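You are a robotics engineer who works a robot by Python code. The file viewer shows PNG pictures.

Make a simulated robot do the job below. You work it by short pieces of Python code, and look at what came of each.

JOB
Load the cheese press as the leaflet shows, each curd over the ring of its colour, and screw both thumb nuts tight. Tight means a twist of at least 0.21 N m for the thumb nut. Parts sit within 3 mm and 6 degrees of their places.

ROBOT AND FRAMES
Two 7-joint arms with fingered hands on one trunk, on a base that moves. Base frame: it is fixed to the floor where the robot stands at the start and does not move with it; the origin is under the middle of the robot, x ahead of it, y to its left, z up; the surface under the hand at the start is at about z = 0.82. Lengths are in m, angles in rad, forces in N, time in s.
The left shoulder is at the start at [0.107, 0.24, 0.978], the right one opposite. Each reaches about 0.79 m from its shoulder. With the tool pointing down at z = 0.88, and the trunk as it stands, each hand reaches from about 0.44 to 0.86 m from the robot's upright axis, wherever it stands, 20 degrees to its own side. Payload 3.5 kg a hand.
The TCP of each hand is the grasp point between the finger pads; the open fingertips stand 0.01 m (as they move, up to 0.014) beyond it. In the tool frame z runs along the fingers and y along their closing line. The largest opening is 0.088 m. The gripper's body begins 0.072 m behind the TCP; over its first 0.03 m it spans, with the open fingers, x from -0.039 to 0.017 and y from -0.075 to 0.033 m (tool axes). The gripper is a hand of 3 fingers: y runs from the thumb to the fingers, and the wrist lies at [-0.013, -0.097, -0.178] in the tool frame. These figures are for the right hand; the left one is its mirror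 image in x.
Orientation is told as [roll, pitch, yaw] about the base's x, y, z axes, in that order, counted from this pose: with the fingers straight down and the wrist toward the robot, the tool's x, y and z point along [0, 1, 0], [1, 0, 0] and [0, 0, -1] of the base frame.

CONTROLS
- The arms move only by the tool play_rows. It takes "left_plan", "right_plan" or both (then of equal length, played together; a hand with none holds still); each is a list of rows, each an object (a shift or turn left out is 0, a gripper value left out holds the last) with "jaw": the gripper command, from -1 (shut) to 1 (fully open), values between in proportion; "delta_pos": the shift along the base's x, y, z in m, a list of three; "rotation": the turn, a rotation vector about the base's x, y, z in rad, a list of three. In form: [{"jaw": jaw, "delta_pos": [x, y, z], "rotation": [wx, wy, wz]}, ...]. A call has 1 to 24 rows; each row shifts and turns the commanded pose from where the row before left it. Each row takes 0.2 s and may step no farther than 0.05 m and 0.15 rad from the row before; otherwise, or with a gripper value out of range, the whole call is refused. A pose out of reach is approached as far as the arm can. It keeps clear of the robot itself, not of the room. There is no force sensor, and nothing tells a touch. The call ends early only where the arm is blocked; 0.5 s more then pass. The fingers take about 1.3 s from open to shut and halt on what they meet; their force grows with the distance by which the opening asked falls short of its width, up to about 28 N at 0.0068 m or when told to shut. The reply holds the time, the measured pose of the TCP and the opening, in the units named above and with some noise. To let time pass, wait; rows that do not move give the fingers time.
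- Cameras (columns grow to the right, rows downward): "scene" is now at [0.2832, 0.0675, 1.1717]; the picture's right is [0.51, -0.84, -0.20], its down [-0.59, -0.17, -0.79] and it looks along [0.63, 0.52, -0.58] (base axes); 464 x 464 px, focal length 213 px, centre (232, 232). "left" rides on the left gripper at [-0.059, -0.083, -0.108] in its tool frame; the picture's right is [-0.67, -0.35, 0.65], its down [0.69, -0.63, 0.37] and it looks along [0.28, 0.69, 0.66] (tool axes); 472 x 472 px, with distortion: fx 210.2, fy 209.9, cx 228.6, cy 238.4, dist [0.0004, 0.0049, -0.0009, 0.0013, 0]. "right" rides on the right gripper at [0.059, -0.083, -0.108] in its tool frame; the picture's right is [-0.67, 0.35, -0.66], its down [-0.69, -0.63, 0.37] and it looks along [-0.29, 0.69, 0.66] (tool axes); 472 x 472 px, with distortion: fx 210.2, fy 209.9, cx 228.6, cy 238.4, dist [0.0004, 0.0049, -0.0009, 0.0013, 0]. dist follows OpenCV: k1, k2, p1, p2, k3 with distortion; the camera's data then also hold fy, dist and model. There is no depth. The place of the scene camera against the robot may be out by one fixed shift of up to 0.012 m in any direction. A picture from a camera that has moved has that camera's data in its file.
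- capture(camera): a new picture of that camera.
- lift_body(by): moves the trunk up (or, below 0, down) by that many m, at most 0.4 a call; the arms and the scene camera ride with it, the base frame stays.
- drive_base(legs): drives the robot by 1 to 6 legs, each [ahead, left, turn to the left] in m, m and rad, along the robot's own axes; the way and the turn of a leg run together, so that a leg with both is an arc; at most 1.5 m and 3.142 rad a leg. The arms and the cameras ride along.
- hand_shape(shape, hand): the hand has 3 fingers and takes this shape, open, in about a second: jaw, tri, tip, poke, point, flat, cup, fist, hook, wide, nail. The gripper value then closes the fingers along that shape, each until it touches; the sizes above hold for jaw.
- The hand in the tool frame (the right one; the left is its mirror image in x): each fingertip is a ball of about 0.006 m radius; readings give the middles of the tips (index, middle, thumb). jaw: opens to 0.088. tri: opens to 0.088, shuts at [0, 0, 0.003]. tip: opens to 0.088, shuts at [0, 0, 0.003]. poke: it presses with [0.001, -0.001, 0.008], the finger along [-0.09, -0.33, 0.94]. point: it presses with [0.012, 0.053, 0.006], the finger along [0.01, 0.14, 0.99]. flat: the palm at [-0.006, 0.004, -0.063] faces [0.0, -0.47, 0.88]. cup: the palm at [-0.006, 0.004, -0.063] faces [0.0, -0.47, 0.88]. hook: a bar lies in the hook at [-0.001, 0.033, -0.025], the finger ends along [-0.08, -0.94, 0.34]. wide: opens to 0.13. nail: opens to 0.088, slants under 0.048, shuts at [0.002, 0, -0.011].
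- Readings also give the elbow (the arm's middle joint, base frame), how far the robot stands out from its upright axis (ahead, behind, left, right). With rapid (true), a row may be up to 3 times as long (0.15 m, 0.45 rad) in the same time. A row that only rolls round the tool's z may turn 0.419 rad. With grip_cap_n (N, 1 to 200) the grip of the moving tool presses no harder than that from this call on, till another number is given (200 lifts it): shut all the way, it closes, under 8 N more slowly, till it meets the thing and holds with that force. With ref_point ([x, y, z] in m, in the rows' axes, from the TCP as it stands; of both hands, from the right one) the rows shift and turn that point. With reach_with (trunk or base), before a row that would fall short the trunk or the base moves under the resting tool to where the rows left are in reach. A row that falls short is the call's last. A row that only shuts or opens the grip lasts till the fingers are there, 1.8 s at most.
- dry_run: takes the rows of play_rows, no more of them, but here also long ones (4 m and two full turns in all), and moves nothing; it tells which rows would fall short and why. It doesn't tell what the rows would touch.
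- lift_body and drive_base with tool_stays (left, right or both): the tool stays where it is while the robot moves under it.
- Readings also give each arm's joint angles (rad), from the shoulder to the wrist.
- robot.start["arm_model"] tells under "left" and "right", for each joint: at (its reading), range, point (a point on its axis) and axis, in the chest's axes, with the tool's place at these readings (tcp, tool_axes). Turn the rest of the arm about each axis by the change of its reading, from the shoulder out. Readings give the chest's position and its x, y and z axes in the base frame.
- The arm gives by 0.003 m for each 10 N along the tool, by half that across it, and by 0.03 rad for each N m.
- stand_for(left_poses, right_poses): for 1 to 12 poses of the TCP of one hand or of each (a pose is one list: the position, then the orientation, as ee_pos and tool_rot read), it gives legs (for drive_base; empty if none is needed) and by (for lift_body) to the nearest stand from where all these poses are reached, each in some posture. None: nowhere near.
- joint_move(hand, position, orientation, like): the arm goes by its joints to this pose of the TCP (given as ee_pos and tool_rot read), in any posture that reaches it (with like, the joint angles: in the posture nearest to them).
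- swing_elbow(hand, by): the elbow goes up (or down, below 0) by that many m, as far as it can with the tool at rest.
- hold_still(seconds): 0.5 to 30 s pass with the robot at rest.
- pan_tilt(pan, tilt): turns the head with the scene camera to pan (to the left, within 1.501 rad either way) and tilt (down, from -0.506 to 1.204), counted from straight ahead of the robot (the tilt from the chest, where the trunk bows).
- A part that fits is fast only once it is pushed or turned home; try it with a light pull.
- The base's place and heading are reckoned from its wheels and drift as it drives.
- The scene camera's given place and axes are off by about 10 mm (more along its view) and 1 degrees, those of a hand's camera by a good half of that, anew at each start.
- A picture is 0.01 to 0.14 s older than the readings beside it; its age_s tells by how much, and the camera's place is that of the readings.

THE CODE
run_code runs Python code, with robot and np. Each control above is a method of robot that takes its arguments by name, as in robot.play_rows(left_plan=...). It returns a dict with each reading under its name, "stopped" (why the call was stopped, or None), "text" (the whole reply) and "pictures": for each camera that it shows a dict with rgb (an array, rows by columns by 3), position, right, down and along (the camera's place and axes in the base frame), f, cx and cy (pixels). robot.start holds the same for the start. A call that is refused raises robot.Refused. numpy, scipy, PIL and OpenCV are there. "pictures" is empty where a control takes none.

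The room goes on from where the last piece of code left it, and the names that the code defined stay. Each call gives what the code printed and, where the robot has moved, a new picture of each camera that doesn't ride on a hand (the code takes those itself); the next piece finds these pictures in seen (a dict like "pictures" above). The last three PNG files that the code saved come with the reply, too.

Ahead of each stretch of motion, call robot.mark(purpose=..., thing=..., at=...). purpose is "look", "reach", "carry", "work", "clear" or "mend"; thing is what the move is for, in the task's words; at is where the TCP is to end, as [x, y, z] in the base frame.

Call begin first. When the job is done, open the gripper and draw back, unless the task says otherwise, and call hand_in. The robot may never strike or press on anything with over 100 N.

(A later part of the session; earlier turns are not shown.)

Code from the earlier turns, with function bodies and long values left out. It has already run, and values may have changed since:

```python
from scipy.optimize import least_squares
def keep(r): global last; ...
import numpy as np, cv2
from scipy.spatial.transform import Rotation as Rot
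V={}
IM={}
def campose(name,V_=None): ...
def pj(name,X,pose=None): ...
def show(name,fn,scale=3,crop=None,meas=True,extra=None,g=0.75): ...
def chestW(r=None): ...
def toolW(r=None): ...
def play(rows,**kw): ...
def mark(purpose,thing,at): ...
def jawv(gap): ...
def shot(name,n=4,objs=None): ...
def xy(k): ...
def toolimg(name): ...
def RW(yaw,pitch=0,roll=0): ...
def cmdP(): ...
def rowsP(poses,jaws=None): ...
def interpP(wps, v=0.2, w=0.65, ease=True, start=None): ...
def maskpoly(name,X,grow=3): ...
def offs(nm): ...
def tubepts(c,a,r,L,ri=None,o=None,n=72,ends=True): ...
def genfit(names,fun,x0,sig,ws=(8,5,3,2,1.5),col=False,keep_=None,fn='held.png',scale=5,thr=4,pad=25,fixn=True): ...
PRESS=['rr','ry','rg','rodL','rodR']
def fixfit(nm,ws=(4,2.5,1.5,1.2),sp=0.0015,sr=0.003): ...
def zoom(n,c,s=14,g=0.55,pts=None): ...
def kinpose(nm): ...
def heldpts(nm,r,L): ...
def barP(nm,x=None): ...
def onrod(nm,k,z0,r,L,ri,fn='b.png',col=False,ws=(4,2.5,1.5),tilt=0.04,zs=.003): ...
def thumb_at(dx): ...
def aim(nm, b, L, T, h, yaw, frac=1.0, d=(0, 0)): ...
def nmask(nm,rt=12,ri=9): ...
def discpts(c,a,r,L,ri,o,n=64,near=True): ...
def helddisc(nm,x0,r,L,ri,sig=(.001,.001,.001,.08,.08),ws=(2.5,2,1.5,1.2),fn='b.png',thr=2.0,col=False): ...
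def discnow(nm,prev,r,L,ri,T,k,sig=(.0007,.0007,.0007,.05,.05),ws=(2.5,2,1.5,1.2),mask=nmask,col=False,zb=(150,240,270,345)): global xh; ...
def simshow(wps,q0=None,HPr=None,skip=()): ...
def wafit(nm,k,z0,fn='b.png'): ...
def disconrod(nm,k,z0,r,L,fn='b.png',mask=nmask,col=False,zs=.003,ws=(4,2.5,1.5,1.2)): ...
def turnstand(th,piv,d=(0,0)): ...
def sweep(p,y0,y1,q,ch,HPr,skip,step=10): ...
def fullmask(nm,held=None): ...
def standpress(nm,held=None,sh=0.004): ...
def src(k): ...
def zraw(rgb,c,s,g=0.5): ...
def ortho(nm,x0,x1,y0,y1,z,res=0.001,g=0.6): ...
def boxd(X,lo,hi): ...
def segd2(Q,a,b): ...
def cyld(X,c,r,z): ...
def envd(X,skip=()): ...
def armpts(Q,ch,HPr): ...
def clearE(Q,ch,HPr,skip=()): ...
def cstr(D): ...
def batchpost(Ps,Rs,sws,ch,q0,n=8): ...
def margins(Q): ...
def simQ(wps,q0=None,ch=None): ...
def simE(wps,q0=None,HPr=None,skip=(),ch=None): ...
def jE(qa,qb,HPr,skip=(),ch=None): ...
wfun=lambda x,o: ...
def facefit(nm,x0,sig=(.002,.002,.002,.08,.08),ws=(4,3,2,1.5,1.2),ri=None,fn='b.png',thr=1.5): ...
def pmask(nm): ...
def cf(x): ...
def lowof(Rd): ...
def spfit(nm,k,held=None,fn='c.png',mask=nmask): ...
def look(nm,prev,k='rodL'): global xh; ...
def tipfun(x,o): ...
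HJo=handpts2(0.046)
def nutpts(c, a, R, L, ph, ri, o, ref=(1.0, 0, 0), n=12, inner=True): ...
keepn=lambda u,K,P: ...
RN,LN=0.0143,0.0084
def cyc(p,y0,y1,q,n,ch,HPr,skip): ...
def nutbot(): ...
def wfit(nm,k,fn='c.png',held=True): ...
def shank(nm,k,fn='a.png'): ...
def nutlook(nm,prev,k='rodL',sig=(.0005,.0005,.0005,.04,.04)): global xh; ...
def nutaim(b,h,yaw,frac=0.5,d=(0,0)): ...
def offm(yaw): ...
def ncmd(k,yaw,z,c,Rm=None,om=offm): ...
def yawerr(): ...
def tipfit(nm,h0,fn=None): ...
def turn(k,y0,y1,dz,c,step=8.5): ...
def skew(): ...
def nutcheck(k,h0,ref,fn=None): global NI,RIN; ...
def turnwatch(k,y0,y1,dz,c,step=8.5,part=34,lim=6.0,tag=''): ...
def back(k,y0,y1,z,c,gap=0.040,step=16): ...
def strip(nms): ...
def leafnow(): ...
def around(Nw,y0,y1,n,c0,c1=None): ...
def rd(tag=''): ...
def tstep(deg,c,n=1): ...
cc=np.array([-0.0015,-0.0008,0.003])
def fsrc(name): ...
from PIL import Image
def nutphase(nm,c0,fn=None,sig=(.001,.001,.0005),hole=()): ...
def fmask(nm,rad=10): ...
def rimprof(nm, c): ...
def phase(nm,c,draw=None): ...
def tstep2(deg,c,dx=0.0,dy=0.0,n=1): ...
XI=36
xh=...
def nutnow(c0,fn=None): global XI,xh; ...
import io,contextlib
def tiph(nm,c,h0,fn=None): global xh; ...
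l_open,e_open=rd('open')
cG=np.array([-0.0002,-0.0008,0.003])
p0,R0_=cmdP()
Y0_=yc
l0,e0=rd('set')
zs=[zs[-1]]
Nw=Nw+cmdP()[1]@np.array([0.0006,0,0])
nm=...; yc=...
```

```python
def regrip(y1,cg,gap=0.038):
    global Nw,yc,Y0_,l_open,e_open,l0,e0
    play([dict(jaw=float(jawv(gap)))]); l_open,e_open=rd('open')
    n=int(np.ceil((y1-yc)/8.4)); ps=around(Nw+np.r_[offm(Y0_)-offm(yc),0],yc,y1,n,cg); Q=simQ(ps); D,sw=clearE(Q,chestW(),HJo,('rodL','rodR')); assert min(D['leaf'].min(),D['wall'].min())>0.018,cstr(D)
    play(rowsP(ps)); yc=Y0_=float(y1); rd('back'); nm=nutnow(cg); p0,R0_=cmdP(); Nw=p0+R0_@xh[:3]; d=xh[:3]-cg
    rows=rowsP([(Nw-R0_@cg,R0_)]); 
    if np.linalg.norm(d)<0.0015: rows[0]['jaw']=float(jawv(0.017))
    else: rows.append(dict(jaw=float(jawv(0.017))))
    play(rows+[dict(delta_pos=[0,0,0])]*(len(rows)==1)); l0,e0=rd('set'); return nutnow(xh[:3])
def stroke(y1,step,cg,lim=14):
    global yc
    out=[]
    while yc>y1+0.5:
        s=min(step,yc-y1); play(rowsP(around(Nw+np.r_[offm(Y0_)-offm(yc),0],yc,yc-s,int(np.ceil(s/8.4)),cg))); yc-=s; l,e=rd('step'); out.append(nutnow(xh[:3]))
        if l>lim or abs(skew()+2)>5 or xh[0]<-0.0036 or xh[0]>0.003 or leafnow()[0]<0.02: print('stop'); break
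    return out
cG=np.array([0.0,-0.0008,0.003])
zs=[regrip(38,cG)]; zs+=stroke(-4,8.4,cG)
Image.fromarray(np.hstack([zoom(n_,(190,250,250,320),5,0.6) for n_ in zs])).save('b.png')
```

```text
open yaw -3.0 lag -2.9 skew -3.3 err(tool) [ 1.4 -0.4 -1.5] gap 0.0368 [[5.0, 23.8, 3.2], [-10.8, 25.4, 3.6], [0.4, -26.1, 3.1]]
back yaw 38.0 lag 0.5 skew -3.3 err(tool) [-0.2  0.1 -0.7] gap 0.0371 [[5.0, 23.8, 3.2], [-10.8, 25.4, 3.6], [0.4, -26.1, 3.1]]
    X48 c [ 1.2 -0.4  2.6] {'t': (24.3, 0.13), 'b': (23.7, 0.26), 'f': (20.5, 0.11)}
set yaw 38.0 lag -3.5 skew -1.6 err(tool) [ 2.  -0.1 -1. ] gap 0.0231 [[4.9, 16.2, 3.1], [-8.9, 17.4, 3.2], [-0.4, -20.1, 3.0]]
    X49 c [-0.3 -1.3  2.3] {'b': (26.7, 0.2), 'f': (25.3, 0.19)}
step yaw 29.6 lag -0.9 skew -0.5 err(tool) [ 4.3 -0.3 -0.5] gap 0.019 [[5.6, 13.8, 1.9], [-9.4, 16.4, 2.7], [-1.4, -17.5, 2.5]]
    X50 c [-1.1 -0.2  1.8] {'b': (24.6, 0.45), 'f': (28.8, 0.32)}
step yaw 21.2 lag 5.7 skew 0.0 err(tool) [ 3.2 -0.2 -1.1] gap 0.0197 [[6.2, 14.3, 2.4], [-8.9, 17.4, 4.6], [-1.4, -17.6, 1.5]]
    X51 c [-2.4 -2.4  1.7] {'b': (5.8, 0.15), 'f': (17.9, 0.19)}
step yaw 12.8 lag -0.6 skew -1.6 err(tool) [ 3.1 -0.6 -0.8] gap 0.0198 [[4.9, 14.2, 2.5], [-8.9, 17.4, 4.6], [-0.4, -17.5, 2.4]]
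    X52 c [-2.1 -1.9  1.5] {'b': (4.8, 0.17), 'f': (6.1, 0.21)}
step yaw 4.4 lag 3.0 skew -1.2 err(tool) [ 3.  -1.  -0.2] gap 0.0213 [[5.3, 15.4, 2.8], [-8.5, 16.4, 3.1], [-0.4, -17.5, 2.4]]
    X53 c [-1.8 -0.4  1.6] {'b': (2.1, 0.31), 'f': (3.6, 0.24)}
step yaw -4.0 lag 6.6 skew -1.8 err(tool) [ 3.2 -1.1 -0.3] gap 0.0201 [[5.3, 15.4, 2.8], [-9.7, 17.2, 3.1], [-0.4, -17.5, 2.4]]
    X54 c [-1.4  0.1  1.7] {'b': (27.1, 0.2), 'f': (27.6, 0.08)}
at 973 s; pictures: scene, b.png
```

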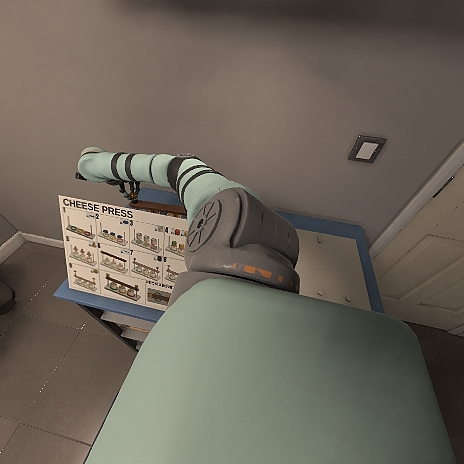

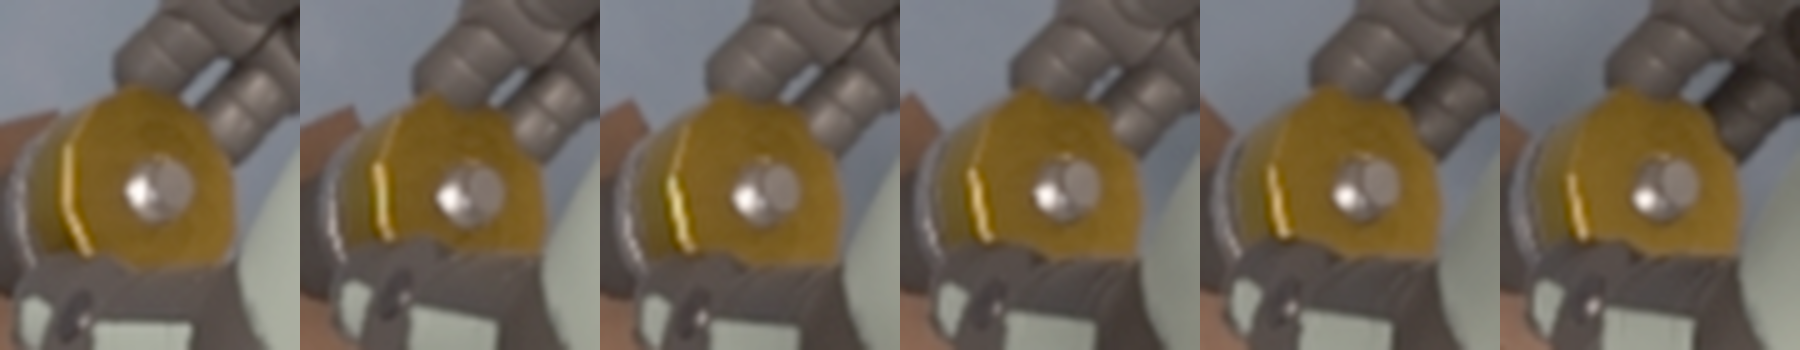

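```python
play([dict(jaw=float(jawv(0.038)))]); l_open,e_open=rd('open'); nm=nutnow(np.array([0.0,-0.0008,0.0035]),'a.png')
print([tiph(nm,xh[:3],h0) for h0 in (0.004,0.005)],cmdP()[0],toolW()[0])
Image.fromarray(zoom(nm,(0,130,330,471),3,0.6)).save('b.png')
Image.fromarray(np.hstack([zoom(n_,(185,245,260,330),7,0.6) for n_ in ('X34',nm)])).save('c.png')
```

```text
open yaw -4.0 lag -4.4 skew -2.3 err(tool) [ 0.3 -1.  -1.2] gap 0.0374 [[4.8, 25.0, 2.6], [-9.7, 24.6, 4.4], [-0.2, -25.7, 2.1]]
    X55 c [0.8 0.  3.7] {'t': (25.8, 0.19), 'b': (26.1, 0.32), 'f': (25.0, 0.18)}
[np.float64(4.22), np.float64(4.22)] [0.3755 0.8955 0.9707] [0.3745 0.8959 0.9719]
at 974 s; pictures: scene, a.png, b.png, c.png
```

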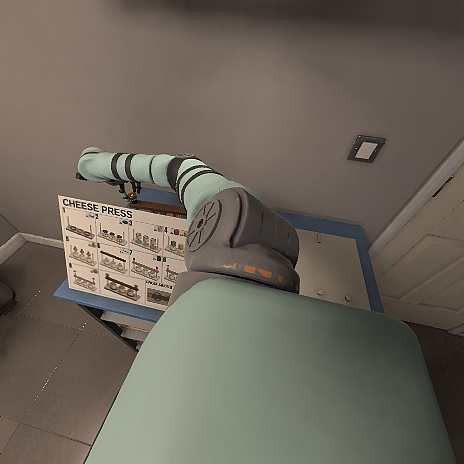

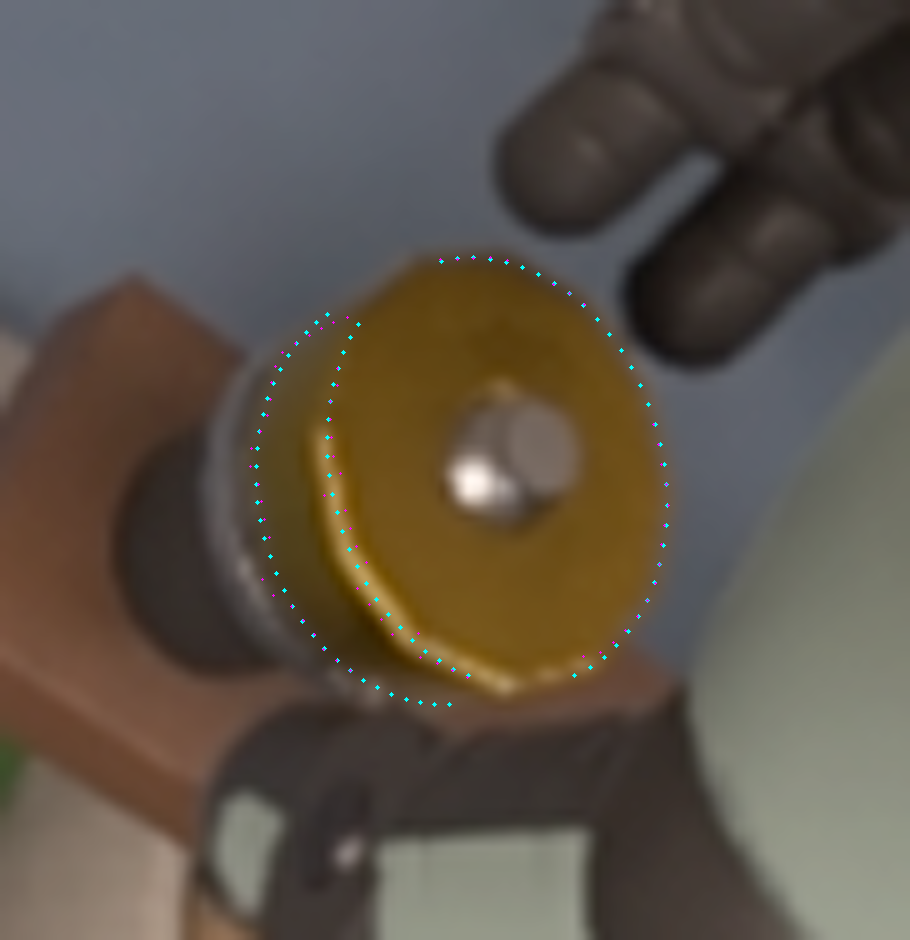

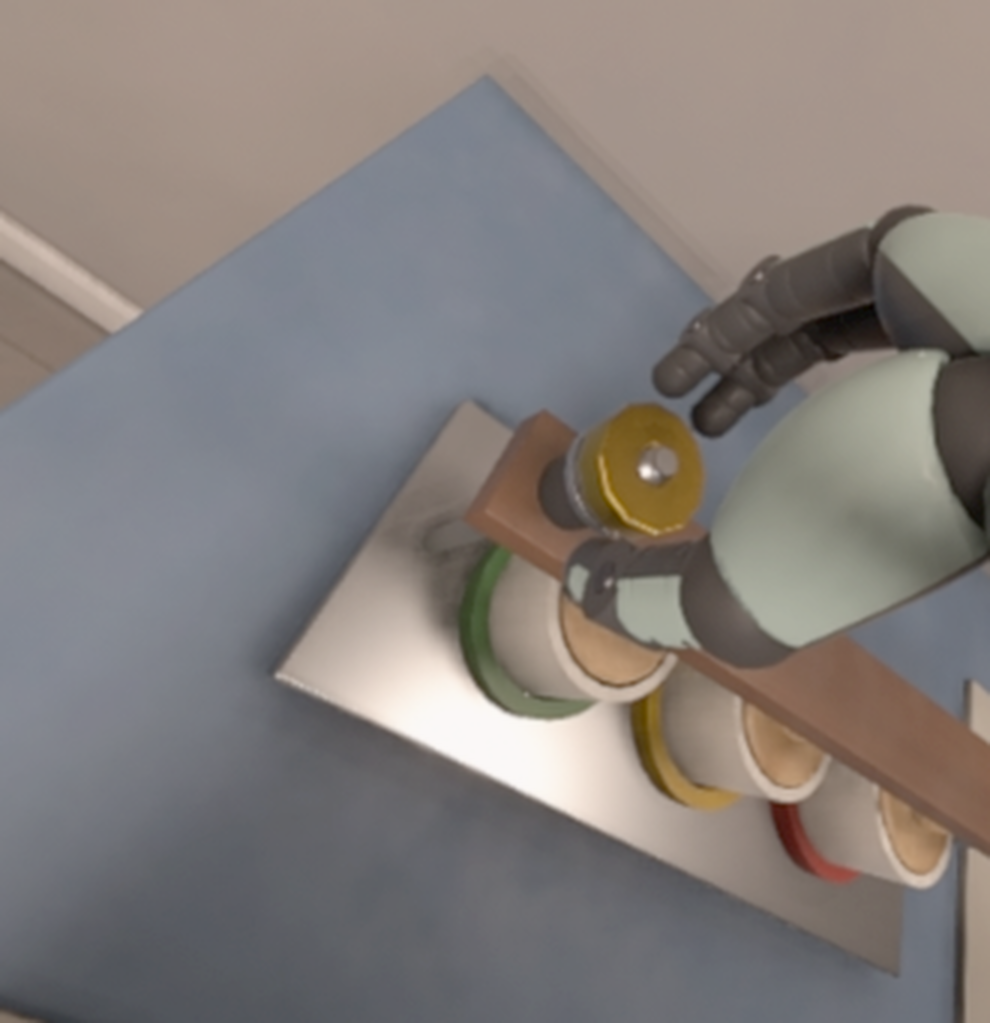

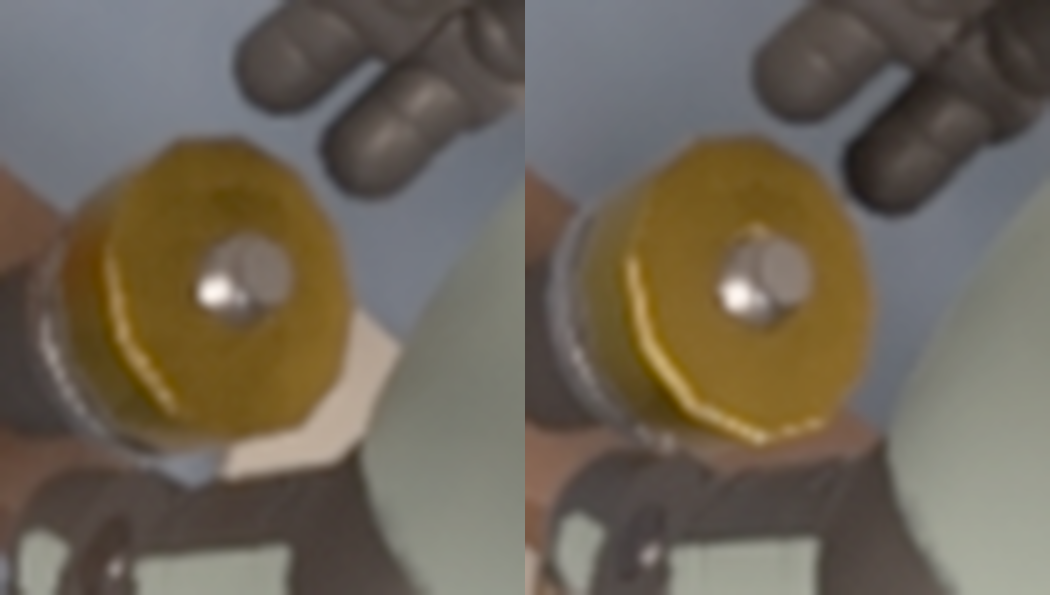

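```python
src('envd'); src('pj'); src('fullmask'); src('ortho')
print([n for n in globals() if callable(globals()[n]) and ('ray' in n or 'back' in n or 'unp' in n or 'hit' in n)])
Image.fromarray(np.hstack([IM[n_]['p']['rgb'] for n_ in ('X33','X54')]).astype(np.uint8)).resize((1888,944)).save('a.png')
```

```text
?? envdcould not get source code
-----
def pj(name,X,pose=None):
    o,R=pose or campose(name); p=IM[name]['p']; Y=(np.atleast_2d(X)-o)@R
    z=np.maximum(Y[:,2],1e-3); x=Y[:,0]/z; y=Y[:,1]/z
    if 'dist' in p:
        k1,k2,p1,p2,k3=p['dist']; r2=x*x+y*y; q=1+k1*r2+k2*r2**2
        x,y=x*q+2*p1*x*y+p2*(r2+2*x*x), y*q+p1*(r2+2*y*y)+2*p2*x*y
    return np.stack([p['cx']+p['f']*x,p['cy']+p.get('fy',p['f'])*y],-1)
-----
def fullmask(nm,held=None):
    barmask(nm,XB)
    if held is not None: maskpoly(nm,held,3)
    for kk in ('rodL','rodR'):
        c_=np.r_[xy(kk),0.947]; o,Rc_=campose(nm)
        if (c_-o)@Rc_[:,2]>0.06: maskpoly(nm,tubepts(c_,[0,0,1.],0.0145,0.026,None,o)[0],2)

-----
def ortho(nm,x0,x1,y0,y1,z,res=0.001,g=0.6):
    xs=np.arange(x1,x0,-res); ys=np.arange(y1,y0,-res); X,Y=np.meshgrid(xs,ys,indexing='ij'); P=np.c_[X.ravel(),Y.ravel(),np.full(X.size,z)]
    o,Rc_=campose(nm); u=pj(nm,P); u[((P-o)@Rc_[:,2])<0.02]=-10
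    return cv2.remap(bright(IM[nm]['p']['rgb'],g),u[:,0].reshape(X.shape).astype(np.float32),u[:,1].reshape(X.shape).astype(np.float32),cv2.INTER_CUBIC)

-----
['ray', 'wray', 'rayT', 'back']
at 974 s; pictures: a.png
```

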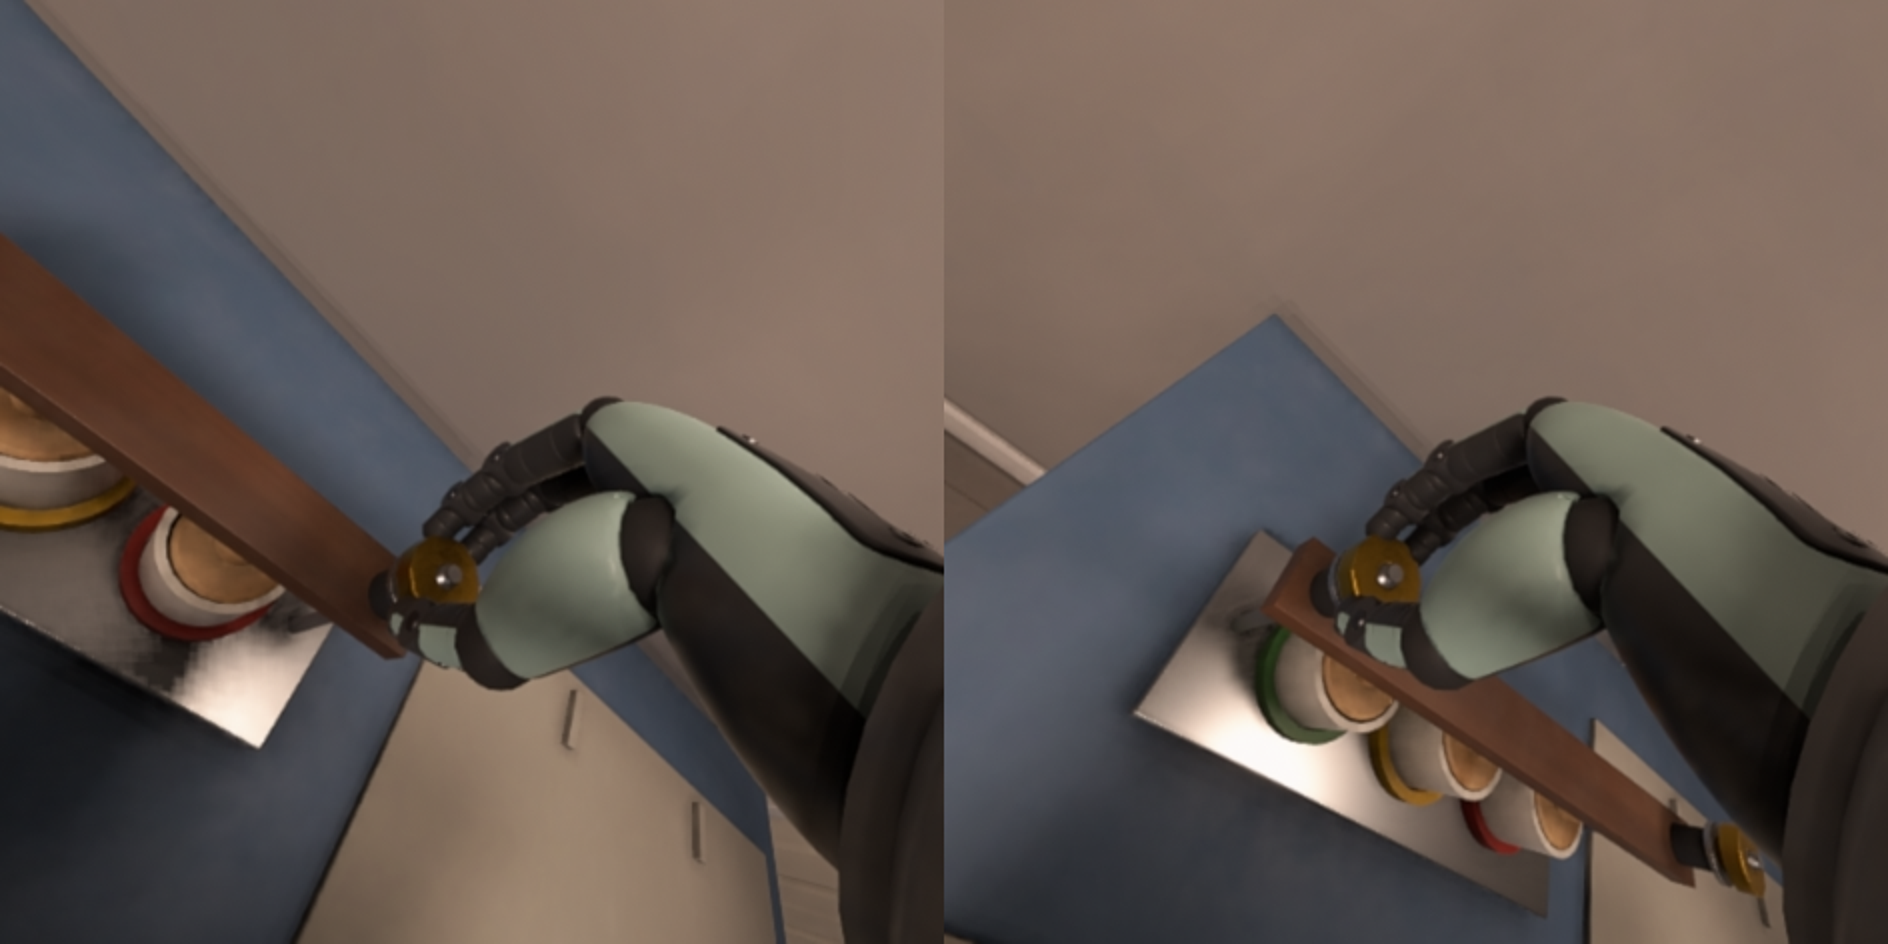

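```python
from scipy.ndimage import map_coordinates,gaussian_filter
def springback(A,B,dbg=None):
    # pose of the hand in A (loaded) against B (free), from the things on the table's plane and the bar
    p=IM[B]['p']; o,Rc_=campose(B); pt,Rt=toolimg(B)
    ia=gaussian_filter(IM[A]['p']['rgb'].astype(float),(0.9,0.9,0)); ib=gaussian_filter(p['rgb'].astype(float),(0.9,0.9,0))
    g=np.sqrt((np.gradient(ib,axis=0)**2+np.gradient(ib,axis=1)**2).sum(2))
    m=np.zeros((472,472),np.uint8); cv2.fillPoly(m,[np.array([(190,235),(290,185),(330,190),(471,270),(471,471),(405,471),(330,335),(255,355),(185,335),(170,300)],np.int32)],1)
    v,u=np.nonzero((g>4)&(m==0)); s=(u>6)&(u<465)&(v>6)&(v<465); u,v=u[s],v[s]
    d=np.c_[(u-p['cx'])/p['f'],(v-p['cy'])/p.get('fy',p['f']),np.ones(len(u))]@Rc_.T
    hit=lambda z:o+d*((z-o[2])/np.minimum(d[:,2],-1e-3))[:,None]
    a_,b_=xy('rodR'),xy('rodL'); ax=(b_-a_)/np.linalg.norm(b_-a_); nx=np.array([ax[1],-ax[0]]); loc=lambda X:((X[:,:2]-(a_+b_)/2)@ax,(X[:,:2]-(a_+b_)/2)@nx)
    X=hit(0.824); ok=(X[:,0]<0.625)&(X[:,0]>0.0)&(X[:,1]<1.16)&(X[:,1]>-0.25)&(d[:,2]<-0.05)
    for z in np.arange(0.84,0.98,0.01):
        s_,n_=loc(hit(z)); ok&=~((abs(s_)<0.175)&(abs(n_)<(0.04 if z<0.89 else 0.03)))
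    X=X[ok]; u,v=u[ok],v[ok]; u0=pj(B,X); ref=np.stack([map_coordinates(ib[...,c],[u0[:,1],u0[:,0]],order=1) for c in range(3)],1)
    def res(x):
        R_=Rot.from_rotvec(x[3:6]).as_matrix(); uu=pj(B,X,(pt+x[:3]+R_@(o-pt),R_@Rc_))
        return (np.stack([map_coordinates(ia[...,c],[uu[:,1],uu[:,0]],order=1,mode='nearest') for c in range(3)],1)*(1+x[6:9])-ref).ravel()
    x=np.zeros(9); x[:3]=kinpose(A)[0]-kinpose(B)[0]
    for fs in (8,3): x=least_squares(res,x,loss='cauchy',f_scale=fs,x_scale=[.001]*3+[.003]*3+[.01]*3,diff_step=None).x
    if dbg: im=p['rgb'].astype(np.uint8).copy(); im[v,u]=(0,255,0); Image.fromarray(im).resize((944,944)).save(dbg)
    kin=Rot.from_matrix(kinpose(A)[1]@kinpose(B)[1].T).as_rotvec()
    print(A,B,'n',len(X),'shift(tool) mm',(x[:3]@Rt*1000).round(1),'turn(W) mrad',(x[3:6]*1000).round(1),'| readings',((kinpose(A)[0]-kinpose(B)[0])@Rt*1000).round(1),(kin*1000).round(1),'res %.1f'%np.median(abs(res(x)))); return x
springback('X33','X34','a.png'); springback('X54','X55','b.png'); springback('X22','X23');
```

```text
X33 X34 n 6301 shift(tool) mm [-0.6 -3.6  7.2] turn(W) mrad [ -2.8 -32.   12.7] | readings [ 4.6 -0.2  1.1] [-0.1 -2.  11. ] res 1.5
X54 X55 n 4704 shift(tool) mm [ 1.7  1.2 -1.5] turn(W) mrad [8.2 9.6 9.6] | readings [ 2.8 -0.1  0.9] [ 2.  -0.1 11. ] res 1.1
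X22 X23 n 6305 shift(tool) mm [ 3.4 -0.5  0.7] turn(W) mrad [ 0.8 -0.4  2.5] | readings [ 6.8  0.4 -0.7] [3.6 0.  2. ] res 1.3
at 974 s; pictures: a.png, b.png
```

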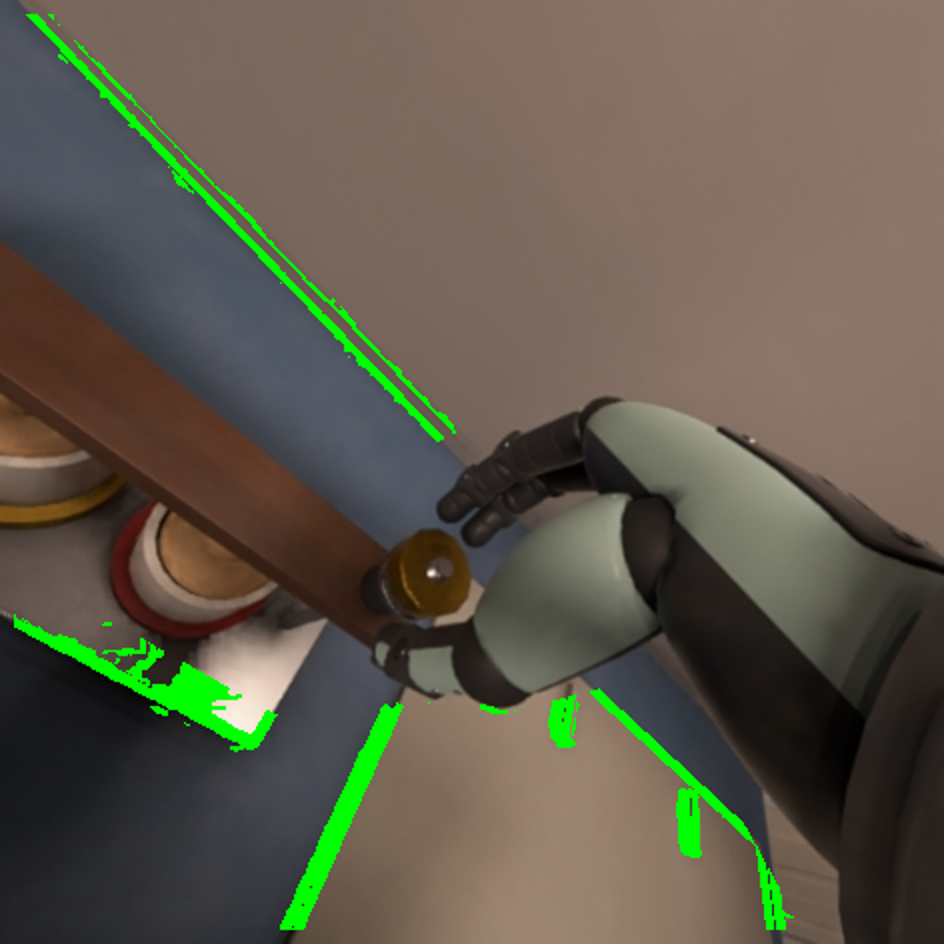

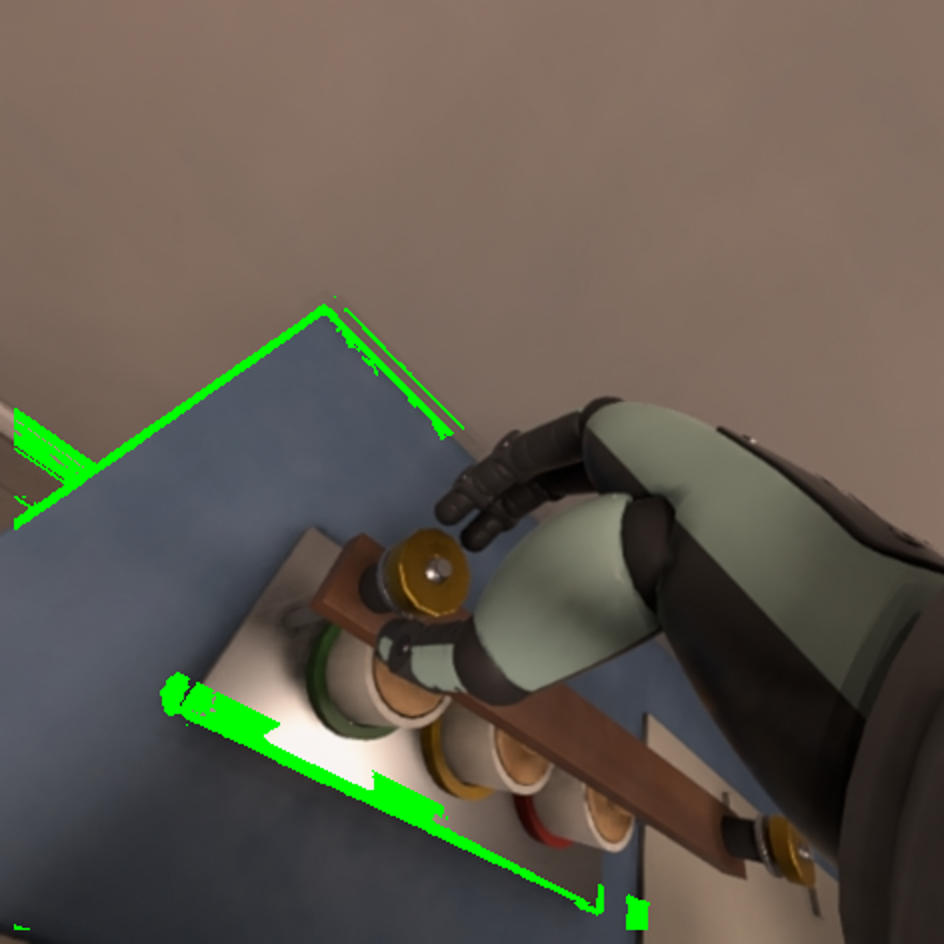

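```python
print([l for l in last['text'].split('\n') if 'allow' in l])
p0,R0_=cmdP(); Nw=p0+R0_@xh[:3]; Y0_=yc; cG=np.array([0.0002,-0.0008,0.0024])
ps=around(Nw,yc,13,3,xh[:3],cG); Q=simQ(ps+around(Nw+np.r_[offm(yc)-offm(13),0],13,-10,4,cG)); D,sw=clearE(Q,chestW(),HJo,('rodL',)); print(cstr(D),margins(Q).min(),sw[-1])
play(rowsP(ps)); yc=13.; rd('back'); nm=nutnow(cG)
play([dict(jaw=float(jawv(0.017)))]); l0,e0=rd('set'); zs=[nutnow(cG)]
zs+=stroke(-8,7,cG,lim=15)
Image.fromarray(np.hstack([zoom(n_,(190,250,250,320),6,0.6) for n_ in zs])).save('b.png')
```

```text
["right joints allow a turn about the tool's z of: [0.524, -1.92]"]
leaf 0.040 press 0.025 0.7714534502013439 103.12167043659015
back yaw 13.0 lag -5.1 skew -2.3 err(tool) [-0.2  1.1 -0. ] gap 0.0377 [[4.8, 25.0, 2.6], [-9.7, 24.6, 4.4], [-0.2, -25.7, 2.1]]
    X56 c [-1.4 -0.9  2.7] {'t': (28.1, 0.11), 'b': (28.1, 0.22), 'f': (26.7, 0.17)}
set yaw 13.0 lag -5.1 skew -3.9 err(tool) [ 3.5 -1.4 -0.3] gap 0.0197 [[3.1, 14.3, 2.9], [-9.5, 14.7, 2.2], [0.7, -16.5, 2.1]]
    X57 c [-0.6 -2.6  2.6] {'b': (21.4, 0.01), 'f': (29.8, 1.46)}
step yaw 6.0 lag 1.0 skew -1.2 err(tool) [ 3.2 -0.3  0.5] gap 0.0201 [[5.3, 14.8, 2.5], [-9.6, 16.1, 3.1], [-0.9, -17.8, 2.2]]
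    X58 c [-0.2 -2.6  2.6] {'b': (15.7, 0.05), 'f': (24.7, 1.18)}
step yaw -1.0 lag 1.2 skew 0.5 err(tool) [ 3.7 -0.6  0.8] gap 0.0207 [[5.9, 14.6, 2.4], [-9.0, 16.6, 3.3], [-2.0, -17.2, 1.1]]
    X59 c [-0.5 -2.4  2.7] {'b': (6.8, 0.0), 'f': (29.2, 0.2)}
step yaw -8.0 lag 6.4 skew 1.6 err(tool) [ 3.7 -1.3  0.1] gap 0.0201 [[5.9, 14.6, 2.4], [-9.0, 16.6, 3.3], [-3.1, -17.6, 2.4]]
    X60 c [-0.8 -2.3  2.9] {'b': (13.0, 0.01), 'f': (29.3, 0.15)}
at 979 s; pictures: scene, b.png
```

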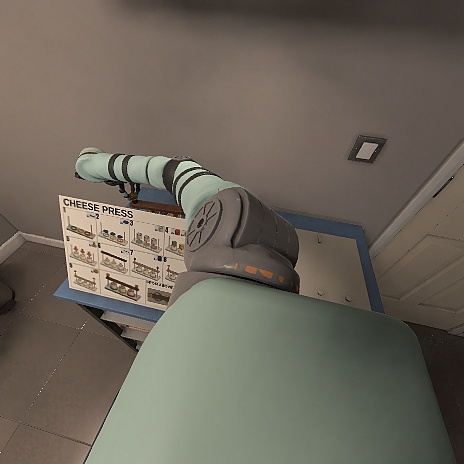

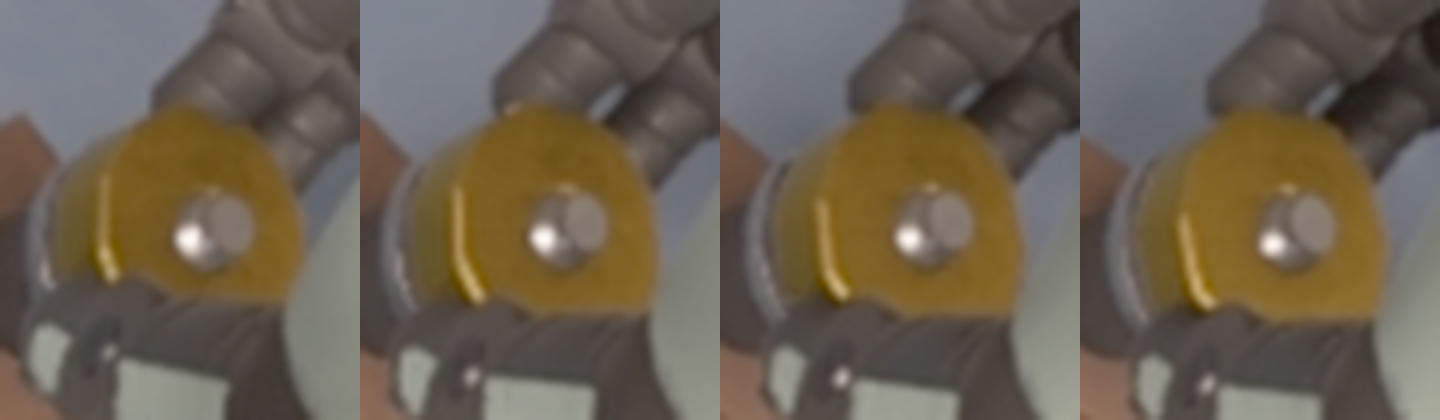

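```python
mark('clear','thumb nut',cmdP()[0]+[0,0,0.03])
play([dict(jaw=float(jawv(0.042)))]); l_open,e_open=rd('open'); nm=nutnow(np.array([0.0,-0.0008,0.003]),'a.png'); springback('X60',nm)
p0,R0_=cmdP(); YR=12; cG=np.array([0.0002,-0.0008,0.0028])
NR_=np.array([0.3771,0.6161,0.9704])+RW(-2)@np.array([0.001,-0.0003,0.0031])+np.r_[offm(-2)-offm(YR),0]; Rr_=RW(YR); pr=NR_-Rr_@cG
wps=[(p0+[0,0,0.028],R0_),(np.r_[p0[:2]-[0,0.03],1.015],RW(-4)),(np.r_[pr[:2]+[0,0.03],1.015],RW(YR-2)),(pr+[0,0,0.025],Rr_)]
Q=simQ(interpP(wps)+[(pr,Rr_)]+around(NR_,YR,-9,3,cG)); D,sw=clearE(Q,chestW(),HJo,('rodR','rodL')); print(cstr(D),sw[[0,-1]],margins(Q).min(),Q[-1].round(2))
```

```text
open yaw -8.0 lag -0.6 skew -2.9 err(tool) [ 1.1 -0.6 -0.3] gap 0.0415 [[4.2, 26.7, 2.5], [-8.5, 26.9, 4.0], [0.7, -27.8, 3.1]]
    X61 c [-0.9 -0.7  2.5] {'t': (24.0, 0.15), 'b': (24.1, 0.27), 'f': (24.3, 0.2)}
X60 X61 n 4780 shift(tool) mm [ 1.2  0.5 -1.7] turn(W) mrad [10.4 11.7  6.4] | readings [ 2.6 -0.6  0.4] [ 0.9 -1.1  7. ] res 0.9
leaf 0.042 press 0.026 [103.6424  38.6885] 0.3138354985791767 [-0.23  1.95 -0.64  1.94  1.22 -1.14  2.69]
at 980 s; pictures: scene, a.png
```

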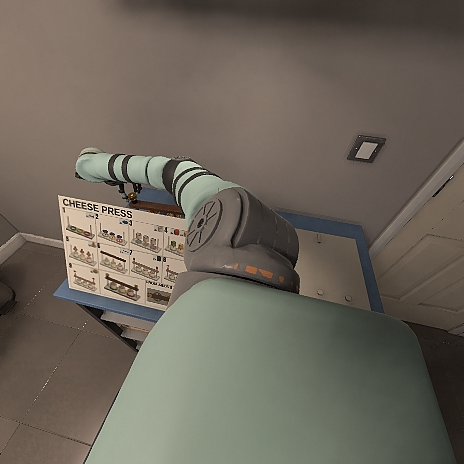

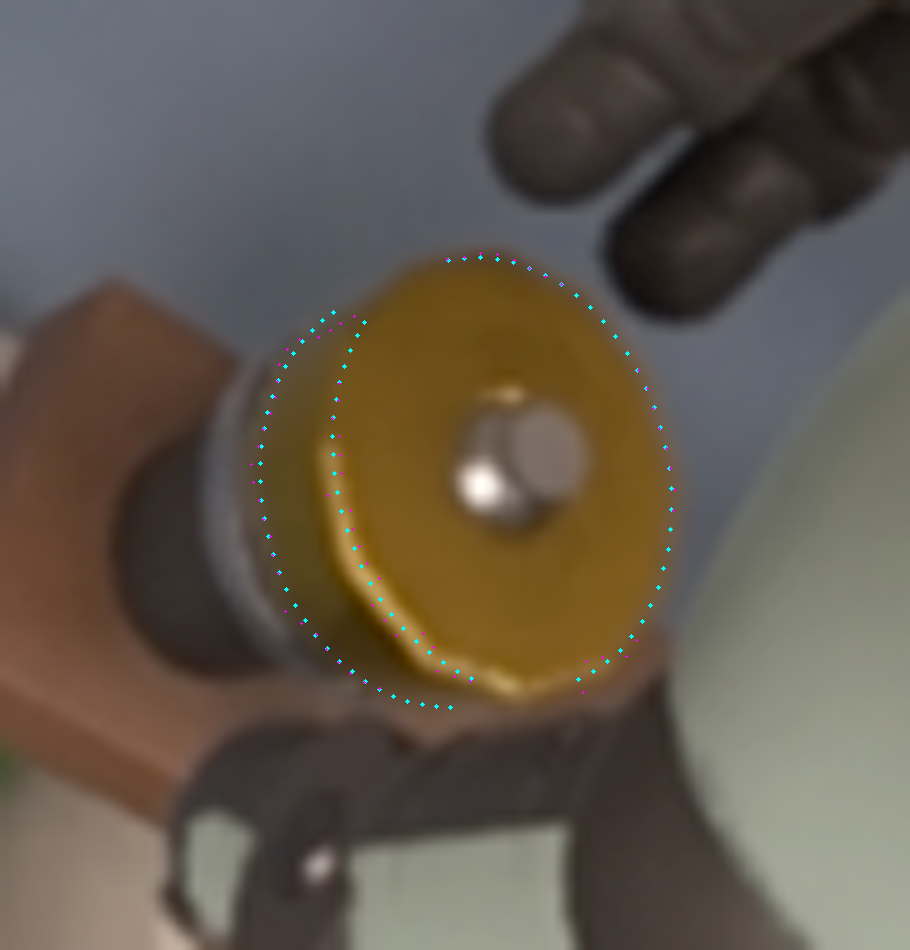

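```python
def tipc(nm,c0,h):
    pt,Rt=toolimg(nm); m=IM[nm]['mask']; IM[nm]['mask']=None; an=np.linspace(0,2*np.pi,33)[:-1]; best=None
    f=lambda x,o:(pt+Rt@np.r_[x[0],x[1],c0[2]-LN/2-h]+np.c_[0.003*np.cos(an),0.003*np.sin(an),0*an],np.c_[-np.sin(an),np.cos(an),0*an],np.array(['t']*len(an)))
    # start from the middle of the grey spot inside the brass face
    rgb=IM[nm]['p']['rgb'].astype(float); u=pj(nm,pt+Rt@np.r_[c0[:2],c0[2]-LN/2-h/2])[0]; yy,xx=np.mgrid[:472,:472]; g=(rgb[...,2]/rgb[...,0]>0.6)&(np.hypot(xx-u[0],yy-u[1])<11)
    cen=np.array([xx[g].mean(),yy[g].mean()]); s=least_squares(lambda x:pj(nm,pt+Rt@np.r_[x*1e-3,c0[2]-LN/2-h/2])[0]-cen,c0[:2]*1e3).x*1e-3
    with contextlib.redirect_stdout(io.StringIO()): x=genfit([nm],f,s,[.001,.001],ws=(1.5,1.2,1.0),fn=None,thr=2,col=True,pad=10)
    IM[nm]['mask']=m; return np.r_[x,c0[2]]
for n_ in ('X56','X57','X58','X59','X60','X61'):
    c=tipc(n_,np.array([-0.002,-0.001,0.0026]),0.0044); print(n_,(c*1000).round(1),{k:tuple(float(a) for a in v[:2]) for k,v in phase(n_,c).items()})
for n_ in ('X24','X27','X30','X33','X34'):
    c=tipc(n_,np.array([-0.002,-0.001,0.0031]),0.0048); print(n_,(c*1000).round(1),{k:tuple(float(a) for a in v[:2]) for k,v in phase(n_,c).items()})
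p0,R0_=cmdP(); Nw=p0+R0_@xh[:3]; Y0_=yc
Q=simQ(around(Nw,yc,16,3,xh[:3],cG)+around(Nw+np.r_[offm(yc)-offm(16),0],16,-26,7,cG)); D,sw=clearE(Q,chestW(),HJo,('rodL',)); print(cstr(D),margins(Q).round(2),sw[-1],(D['leaf']*1000).round())
```

```text
X56 [-1.2 -1.5  2.6] {'t': (29.1, 0.15), 'b': (27.6, 0.23), 'f': (26.2, 0.17)}
X57 [-3.8  0.5  2.6] {'b': (1.9, 0.13), 'f': (27.5, 0.11)}
X58 [-2.9  0.2  2.6] {'b': (27.9, 0.16), 'f': (23.5, 0.11)}
X59 [-3.5  0.8  2.6] {'b': (24.2, 0.31), 'f': (24.4, 0.19)}
X60 [-3.9  0.7  2.6] {'b': (19.5, 0.33), 'f': (27.4, 0.09)}
X61 [-0.8 -0.7  2.6] {'t': (23.6, 0.16), 'b': (23.5, 0.25), 'f': (24.7, 0.2)}
X24 [-1.7  0.7  3.1] {'b': (16.5, 0.53), 'f': (7.7, 0.17)}
code513:5: RuntimeWarning: invalid value encountered in divide
  rgb=IM[nm]['p']['rgb'].astype(float); u=pj(nm,pt+Rt@np.r_[c0[:2],c0[2]-LN/2-h/2])[0]; yy,xx=np.mgrid[:472,:472]; g=(rgb[...,2]/rgb[...,0]>0.6)&(np.hypot(xx-u[0],yy-u[1])<11)
X27 [-2.5 -0.4  3.1] {'b': (10.0, 0.21), 'f': (7.9, 0.19)}
X30 [-2.7  0.2  3.1] {'b': (6.5, 0.15), 'f': (1.7, 0.11)}
X33 [-2.8  0.3  3.1] {'b': (28.2, 0.11), 'f': (28.3, 0.23)}
X34 [ 1.1 -0.3  3.1] {'t': (26.2, 0.1), 'b': (27.4, 0.16), 'f': (26.7, 0.18)}
leaf 0.038 press 0.024 [0.84 0.88 0.93 0.97 1.02 1.05 1.07 1.09 1.1  1.08 1.06 1.04 0.99 0.95 0.9  0.86 0.82 0.78 0.75 0.71 0.68 0.65 0.62 0.59] 109.06726424453485 [48. 48. 49. 48. 45. 43. 40. 38. 38. 40. 42. 44. 47. 49. 48. 47. 46. 46. 45. 44. 44. 43. 43. 43.]
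at 980 s; pictures: none, as the robot has not moved
```

```python
def nutc(cz,h):
    global XI,cc
    nm=f'X{XI}'; XI+=1; shot(nm,n=6,objs=PRESS)
    for i in range(6): V[f'i{nm}_{i}']=0.0
    with np.errstate(all='ignore'): cc=tipc(nm,np.array([-0.001,-0.0005,cz]),h)
    print('   ',nm,'c',(cc*1000).round(1),{k:tuple(float(a) for a in v[:2]) for k,v in phase(nm,cc).items()}); return nm
mark('work','thumb nut',cmdP()[0])
cG=np.array([0.0014,-0.0008,0.0026]); ps=around(Nw,yc,14,3,xh[:3],cG); play(rowsP(ps,[jawv(0.038)]*3)); yc=14.; l_open,e_open=rd('back'); nutc(0.0026,0.0044)
p0,R0_=cmdP(); Nw=p0+R0_@cc; Y0_=yc; cG=np.array([0.0008,-0.0008,0.0026]); d=cc-cG
play((rowsP([(Nw-R0_@cG,R0_)]) if np.linalg.norm(d)>0.0007 else [])+[dict(jaw=float(jawv(0.0155)))]); l0,e0=rd('set'); zs=[nutc(0.0026,0.0044)]
def stroke2(y1,step,cg,cz,h,lim=14):
    global yc
    out=[]
    while yc>y1+0.5:
        if cc[0]<-0.0036 or cc[0]>0.003: print('off centre'); break
        s=min(step,yc-y1); play(rowsP(around(Nw+np.r_[offm(Y0_)-offm(yc),0],yc,yc-s,1,cg))); yc-=s; l,e=rd('step'); out.append(nutc(cz,h))
        if l>lim or abs(skew()+2)>5.5 or leafnow()[0]<0.02: print('stop'); break
    return out
zs+=stroke2(-10,6,cG,0.0026,0.0044)
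Image.fromarray(np.hstack([zoom(n_,(190,250,250,320),6,0.6) for n_ in zs])).save('b.png')
```

```text
back yaw 14.0 lag -6.6 skew -2.0 err(tool) [ 0.9 -0.3 -1.2] gap 0.0379 [[5.1, 24.9, 2.2], [-9.3, 25.4, 2.9], [-0.1, -26.0, 3.4]]
    X62 c [ 1.1 -1.   2.6] {'t': (25.5, 0.12), 'b': (22.7, 0.19), 'f': (23.8, 0.24)}
set yaw 14.0 lag -6.6 skew -0.7 err(tool) [ 1.3 -1.5 -2.1] gap 0.0238 [[5.4, 16.3, 2.6], [-9.5, 15.3, 1.7], [-1.3, -18.5, 2.4]]
    X63 c [ 1.5 -0.5  2.6] {'t': (25.4, 0.11), 'b': (23.4, 0.09), 'f': (22.2, 0.2)}
step yaw 8.0 lag 4.2 skew 0.7 err(tool) [ 0.6 -0.6 -1.4] gap 0.0195 [[5.6, 15.8, 3.3], [-9.5, 15.3, 1.7], [-2.6, -16.8, 1.2]]
    X64 c [ 0.5 -0.1  2.6] {'b': (26.8, 0.21), 'f': (24.4, 0.18)}
step yaw 2.0 lag 3.9 skew 2.5 err(tool) [ 1.  -0.4 -1.8] gap 0.0199 [[5.6, 15.8, 3.3], [-8.9, 16.0, 3.3], [-4.2, -17.9, 2.3]]
    X65 c [ 0.7 -0.5  2.6] {'t': (18.2, 0.31), 'b': (24.3, 0.24), 'f': (24.5, 0.17)}
step yaw -4.0 lag 2.6 skew 1.0 err(tool) [ 0.8 -0.4 -1.5] gap 0.0206 [[5.2, 15.7, 2.5], [-8.9, 15.0, 1.1], [-2.9, -17.9, 1.1]]
    X66 c [ 0.8 -0.5  2.6] {'t': (11.1, 0.3), 'b': (17.3, 0.21), 'f': (14.2, 0.13)}
step yaw -10.0 lag 2.3 skew 1.3 err(tool) [ 1.7 -0.5 -1.3] gap 0.0205 [[5.9, 16.3, 3.4], [-8.9, 15.0, 1.1], [-2.8, -18.6, 1.6]]
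    X67 c [ 1.3 -0.2  2.6] {'t': (6.4, 0.42), 'b': (8.8, 0.15), 'f': (8.8, 0.18)}
at 985 s; pictures: scene, b.png
```

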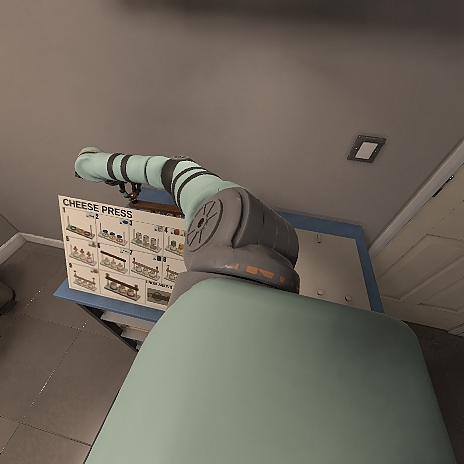

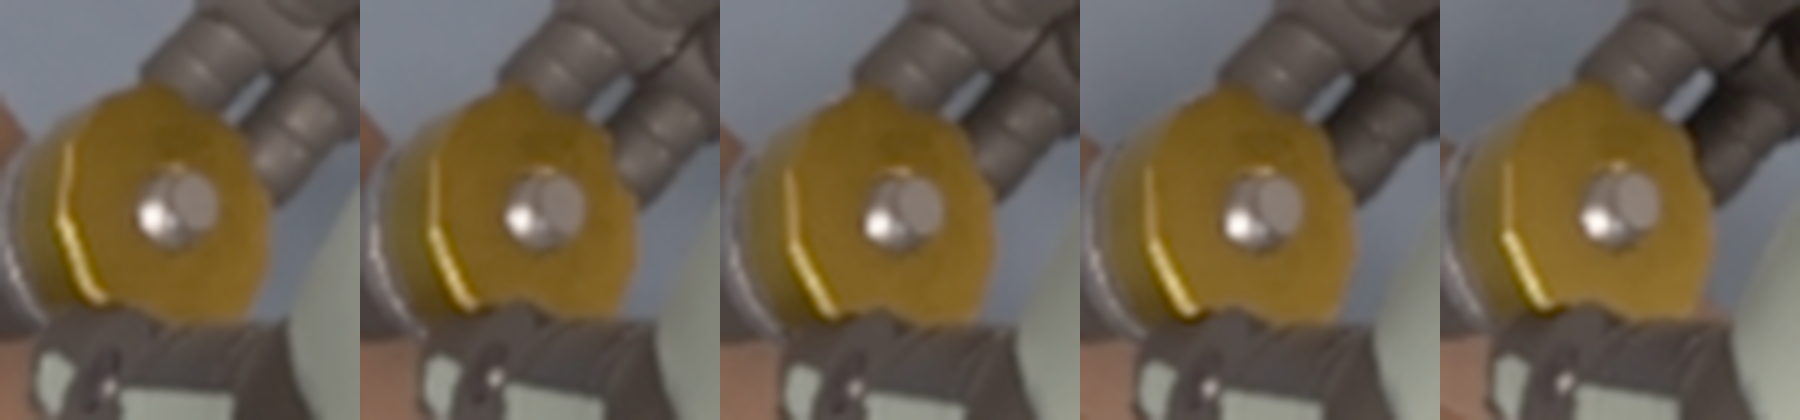

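```python
zs=[zs[-1]]+stroke2(-26,8,cG,0.0026,0.0045); print(leafnow())
Image.fromarray(np.hstack([zoom(n_,(190,250,250,320),6,0.6) for n_ in zs])).save('b.png')
```

```text
step yaw -18.0 lag 5.9 skew -0.3 err(tool) [ 0.6 -1.2 -0.7] gap 0.02 [[5.9, 16.3, 3.4], [-9.1, 15.1, 2.6], [-1.3, -18.1, 1.9]]
    X68 c [ 2.1 -0.4  2.6] {'t': (29.8, 0.36), 'b': (29.3, 0.25), 'f': (2.5, 0.27)}
step yaw -26.0 lag 0.6 skew -1.5 err(tool) [ 0.9 -1.6 -0.7] gap 0.021 [[5.5, 15.6, 2.7], [-9.3, 15.0, 1.6], [-0.4, -18.0, 1.7]]
    X69 c [ 2.  -0.4  2.6] {'t': (21.3, 0.4), 'b': (8.8, 0.21), 'f': (21.2, 0.21)}
(np.float64(0.04528279123589088), np.float64(108.43145054976112))
at 986 s; pictures: scene, b.png
```

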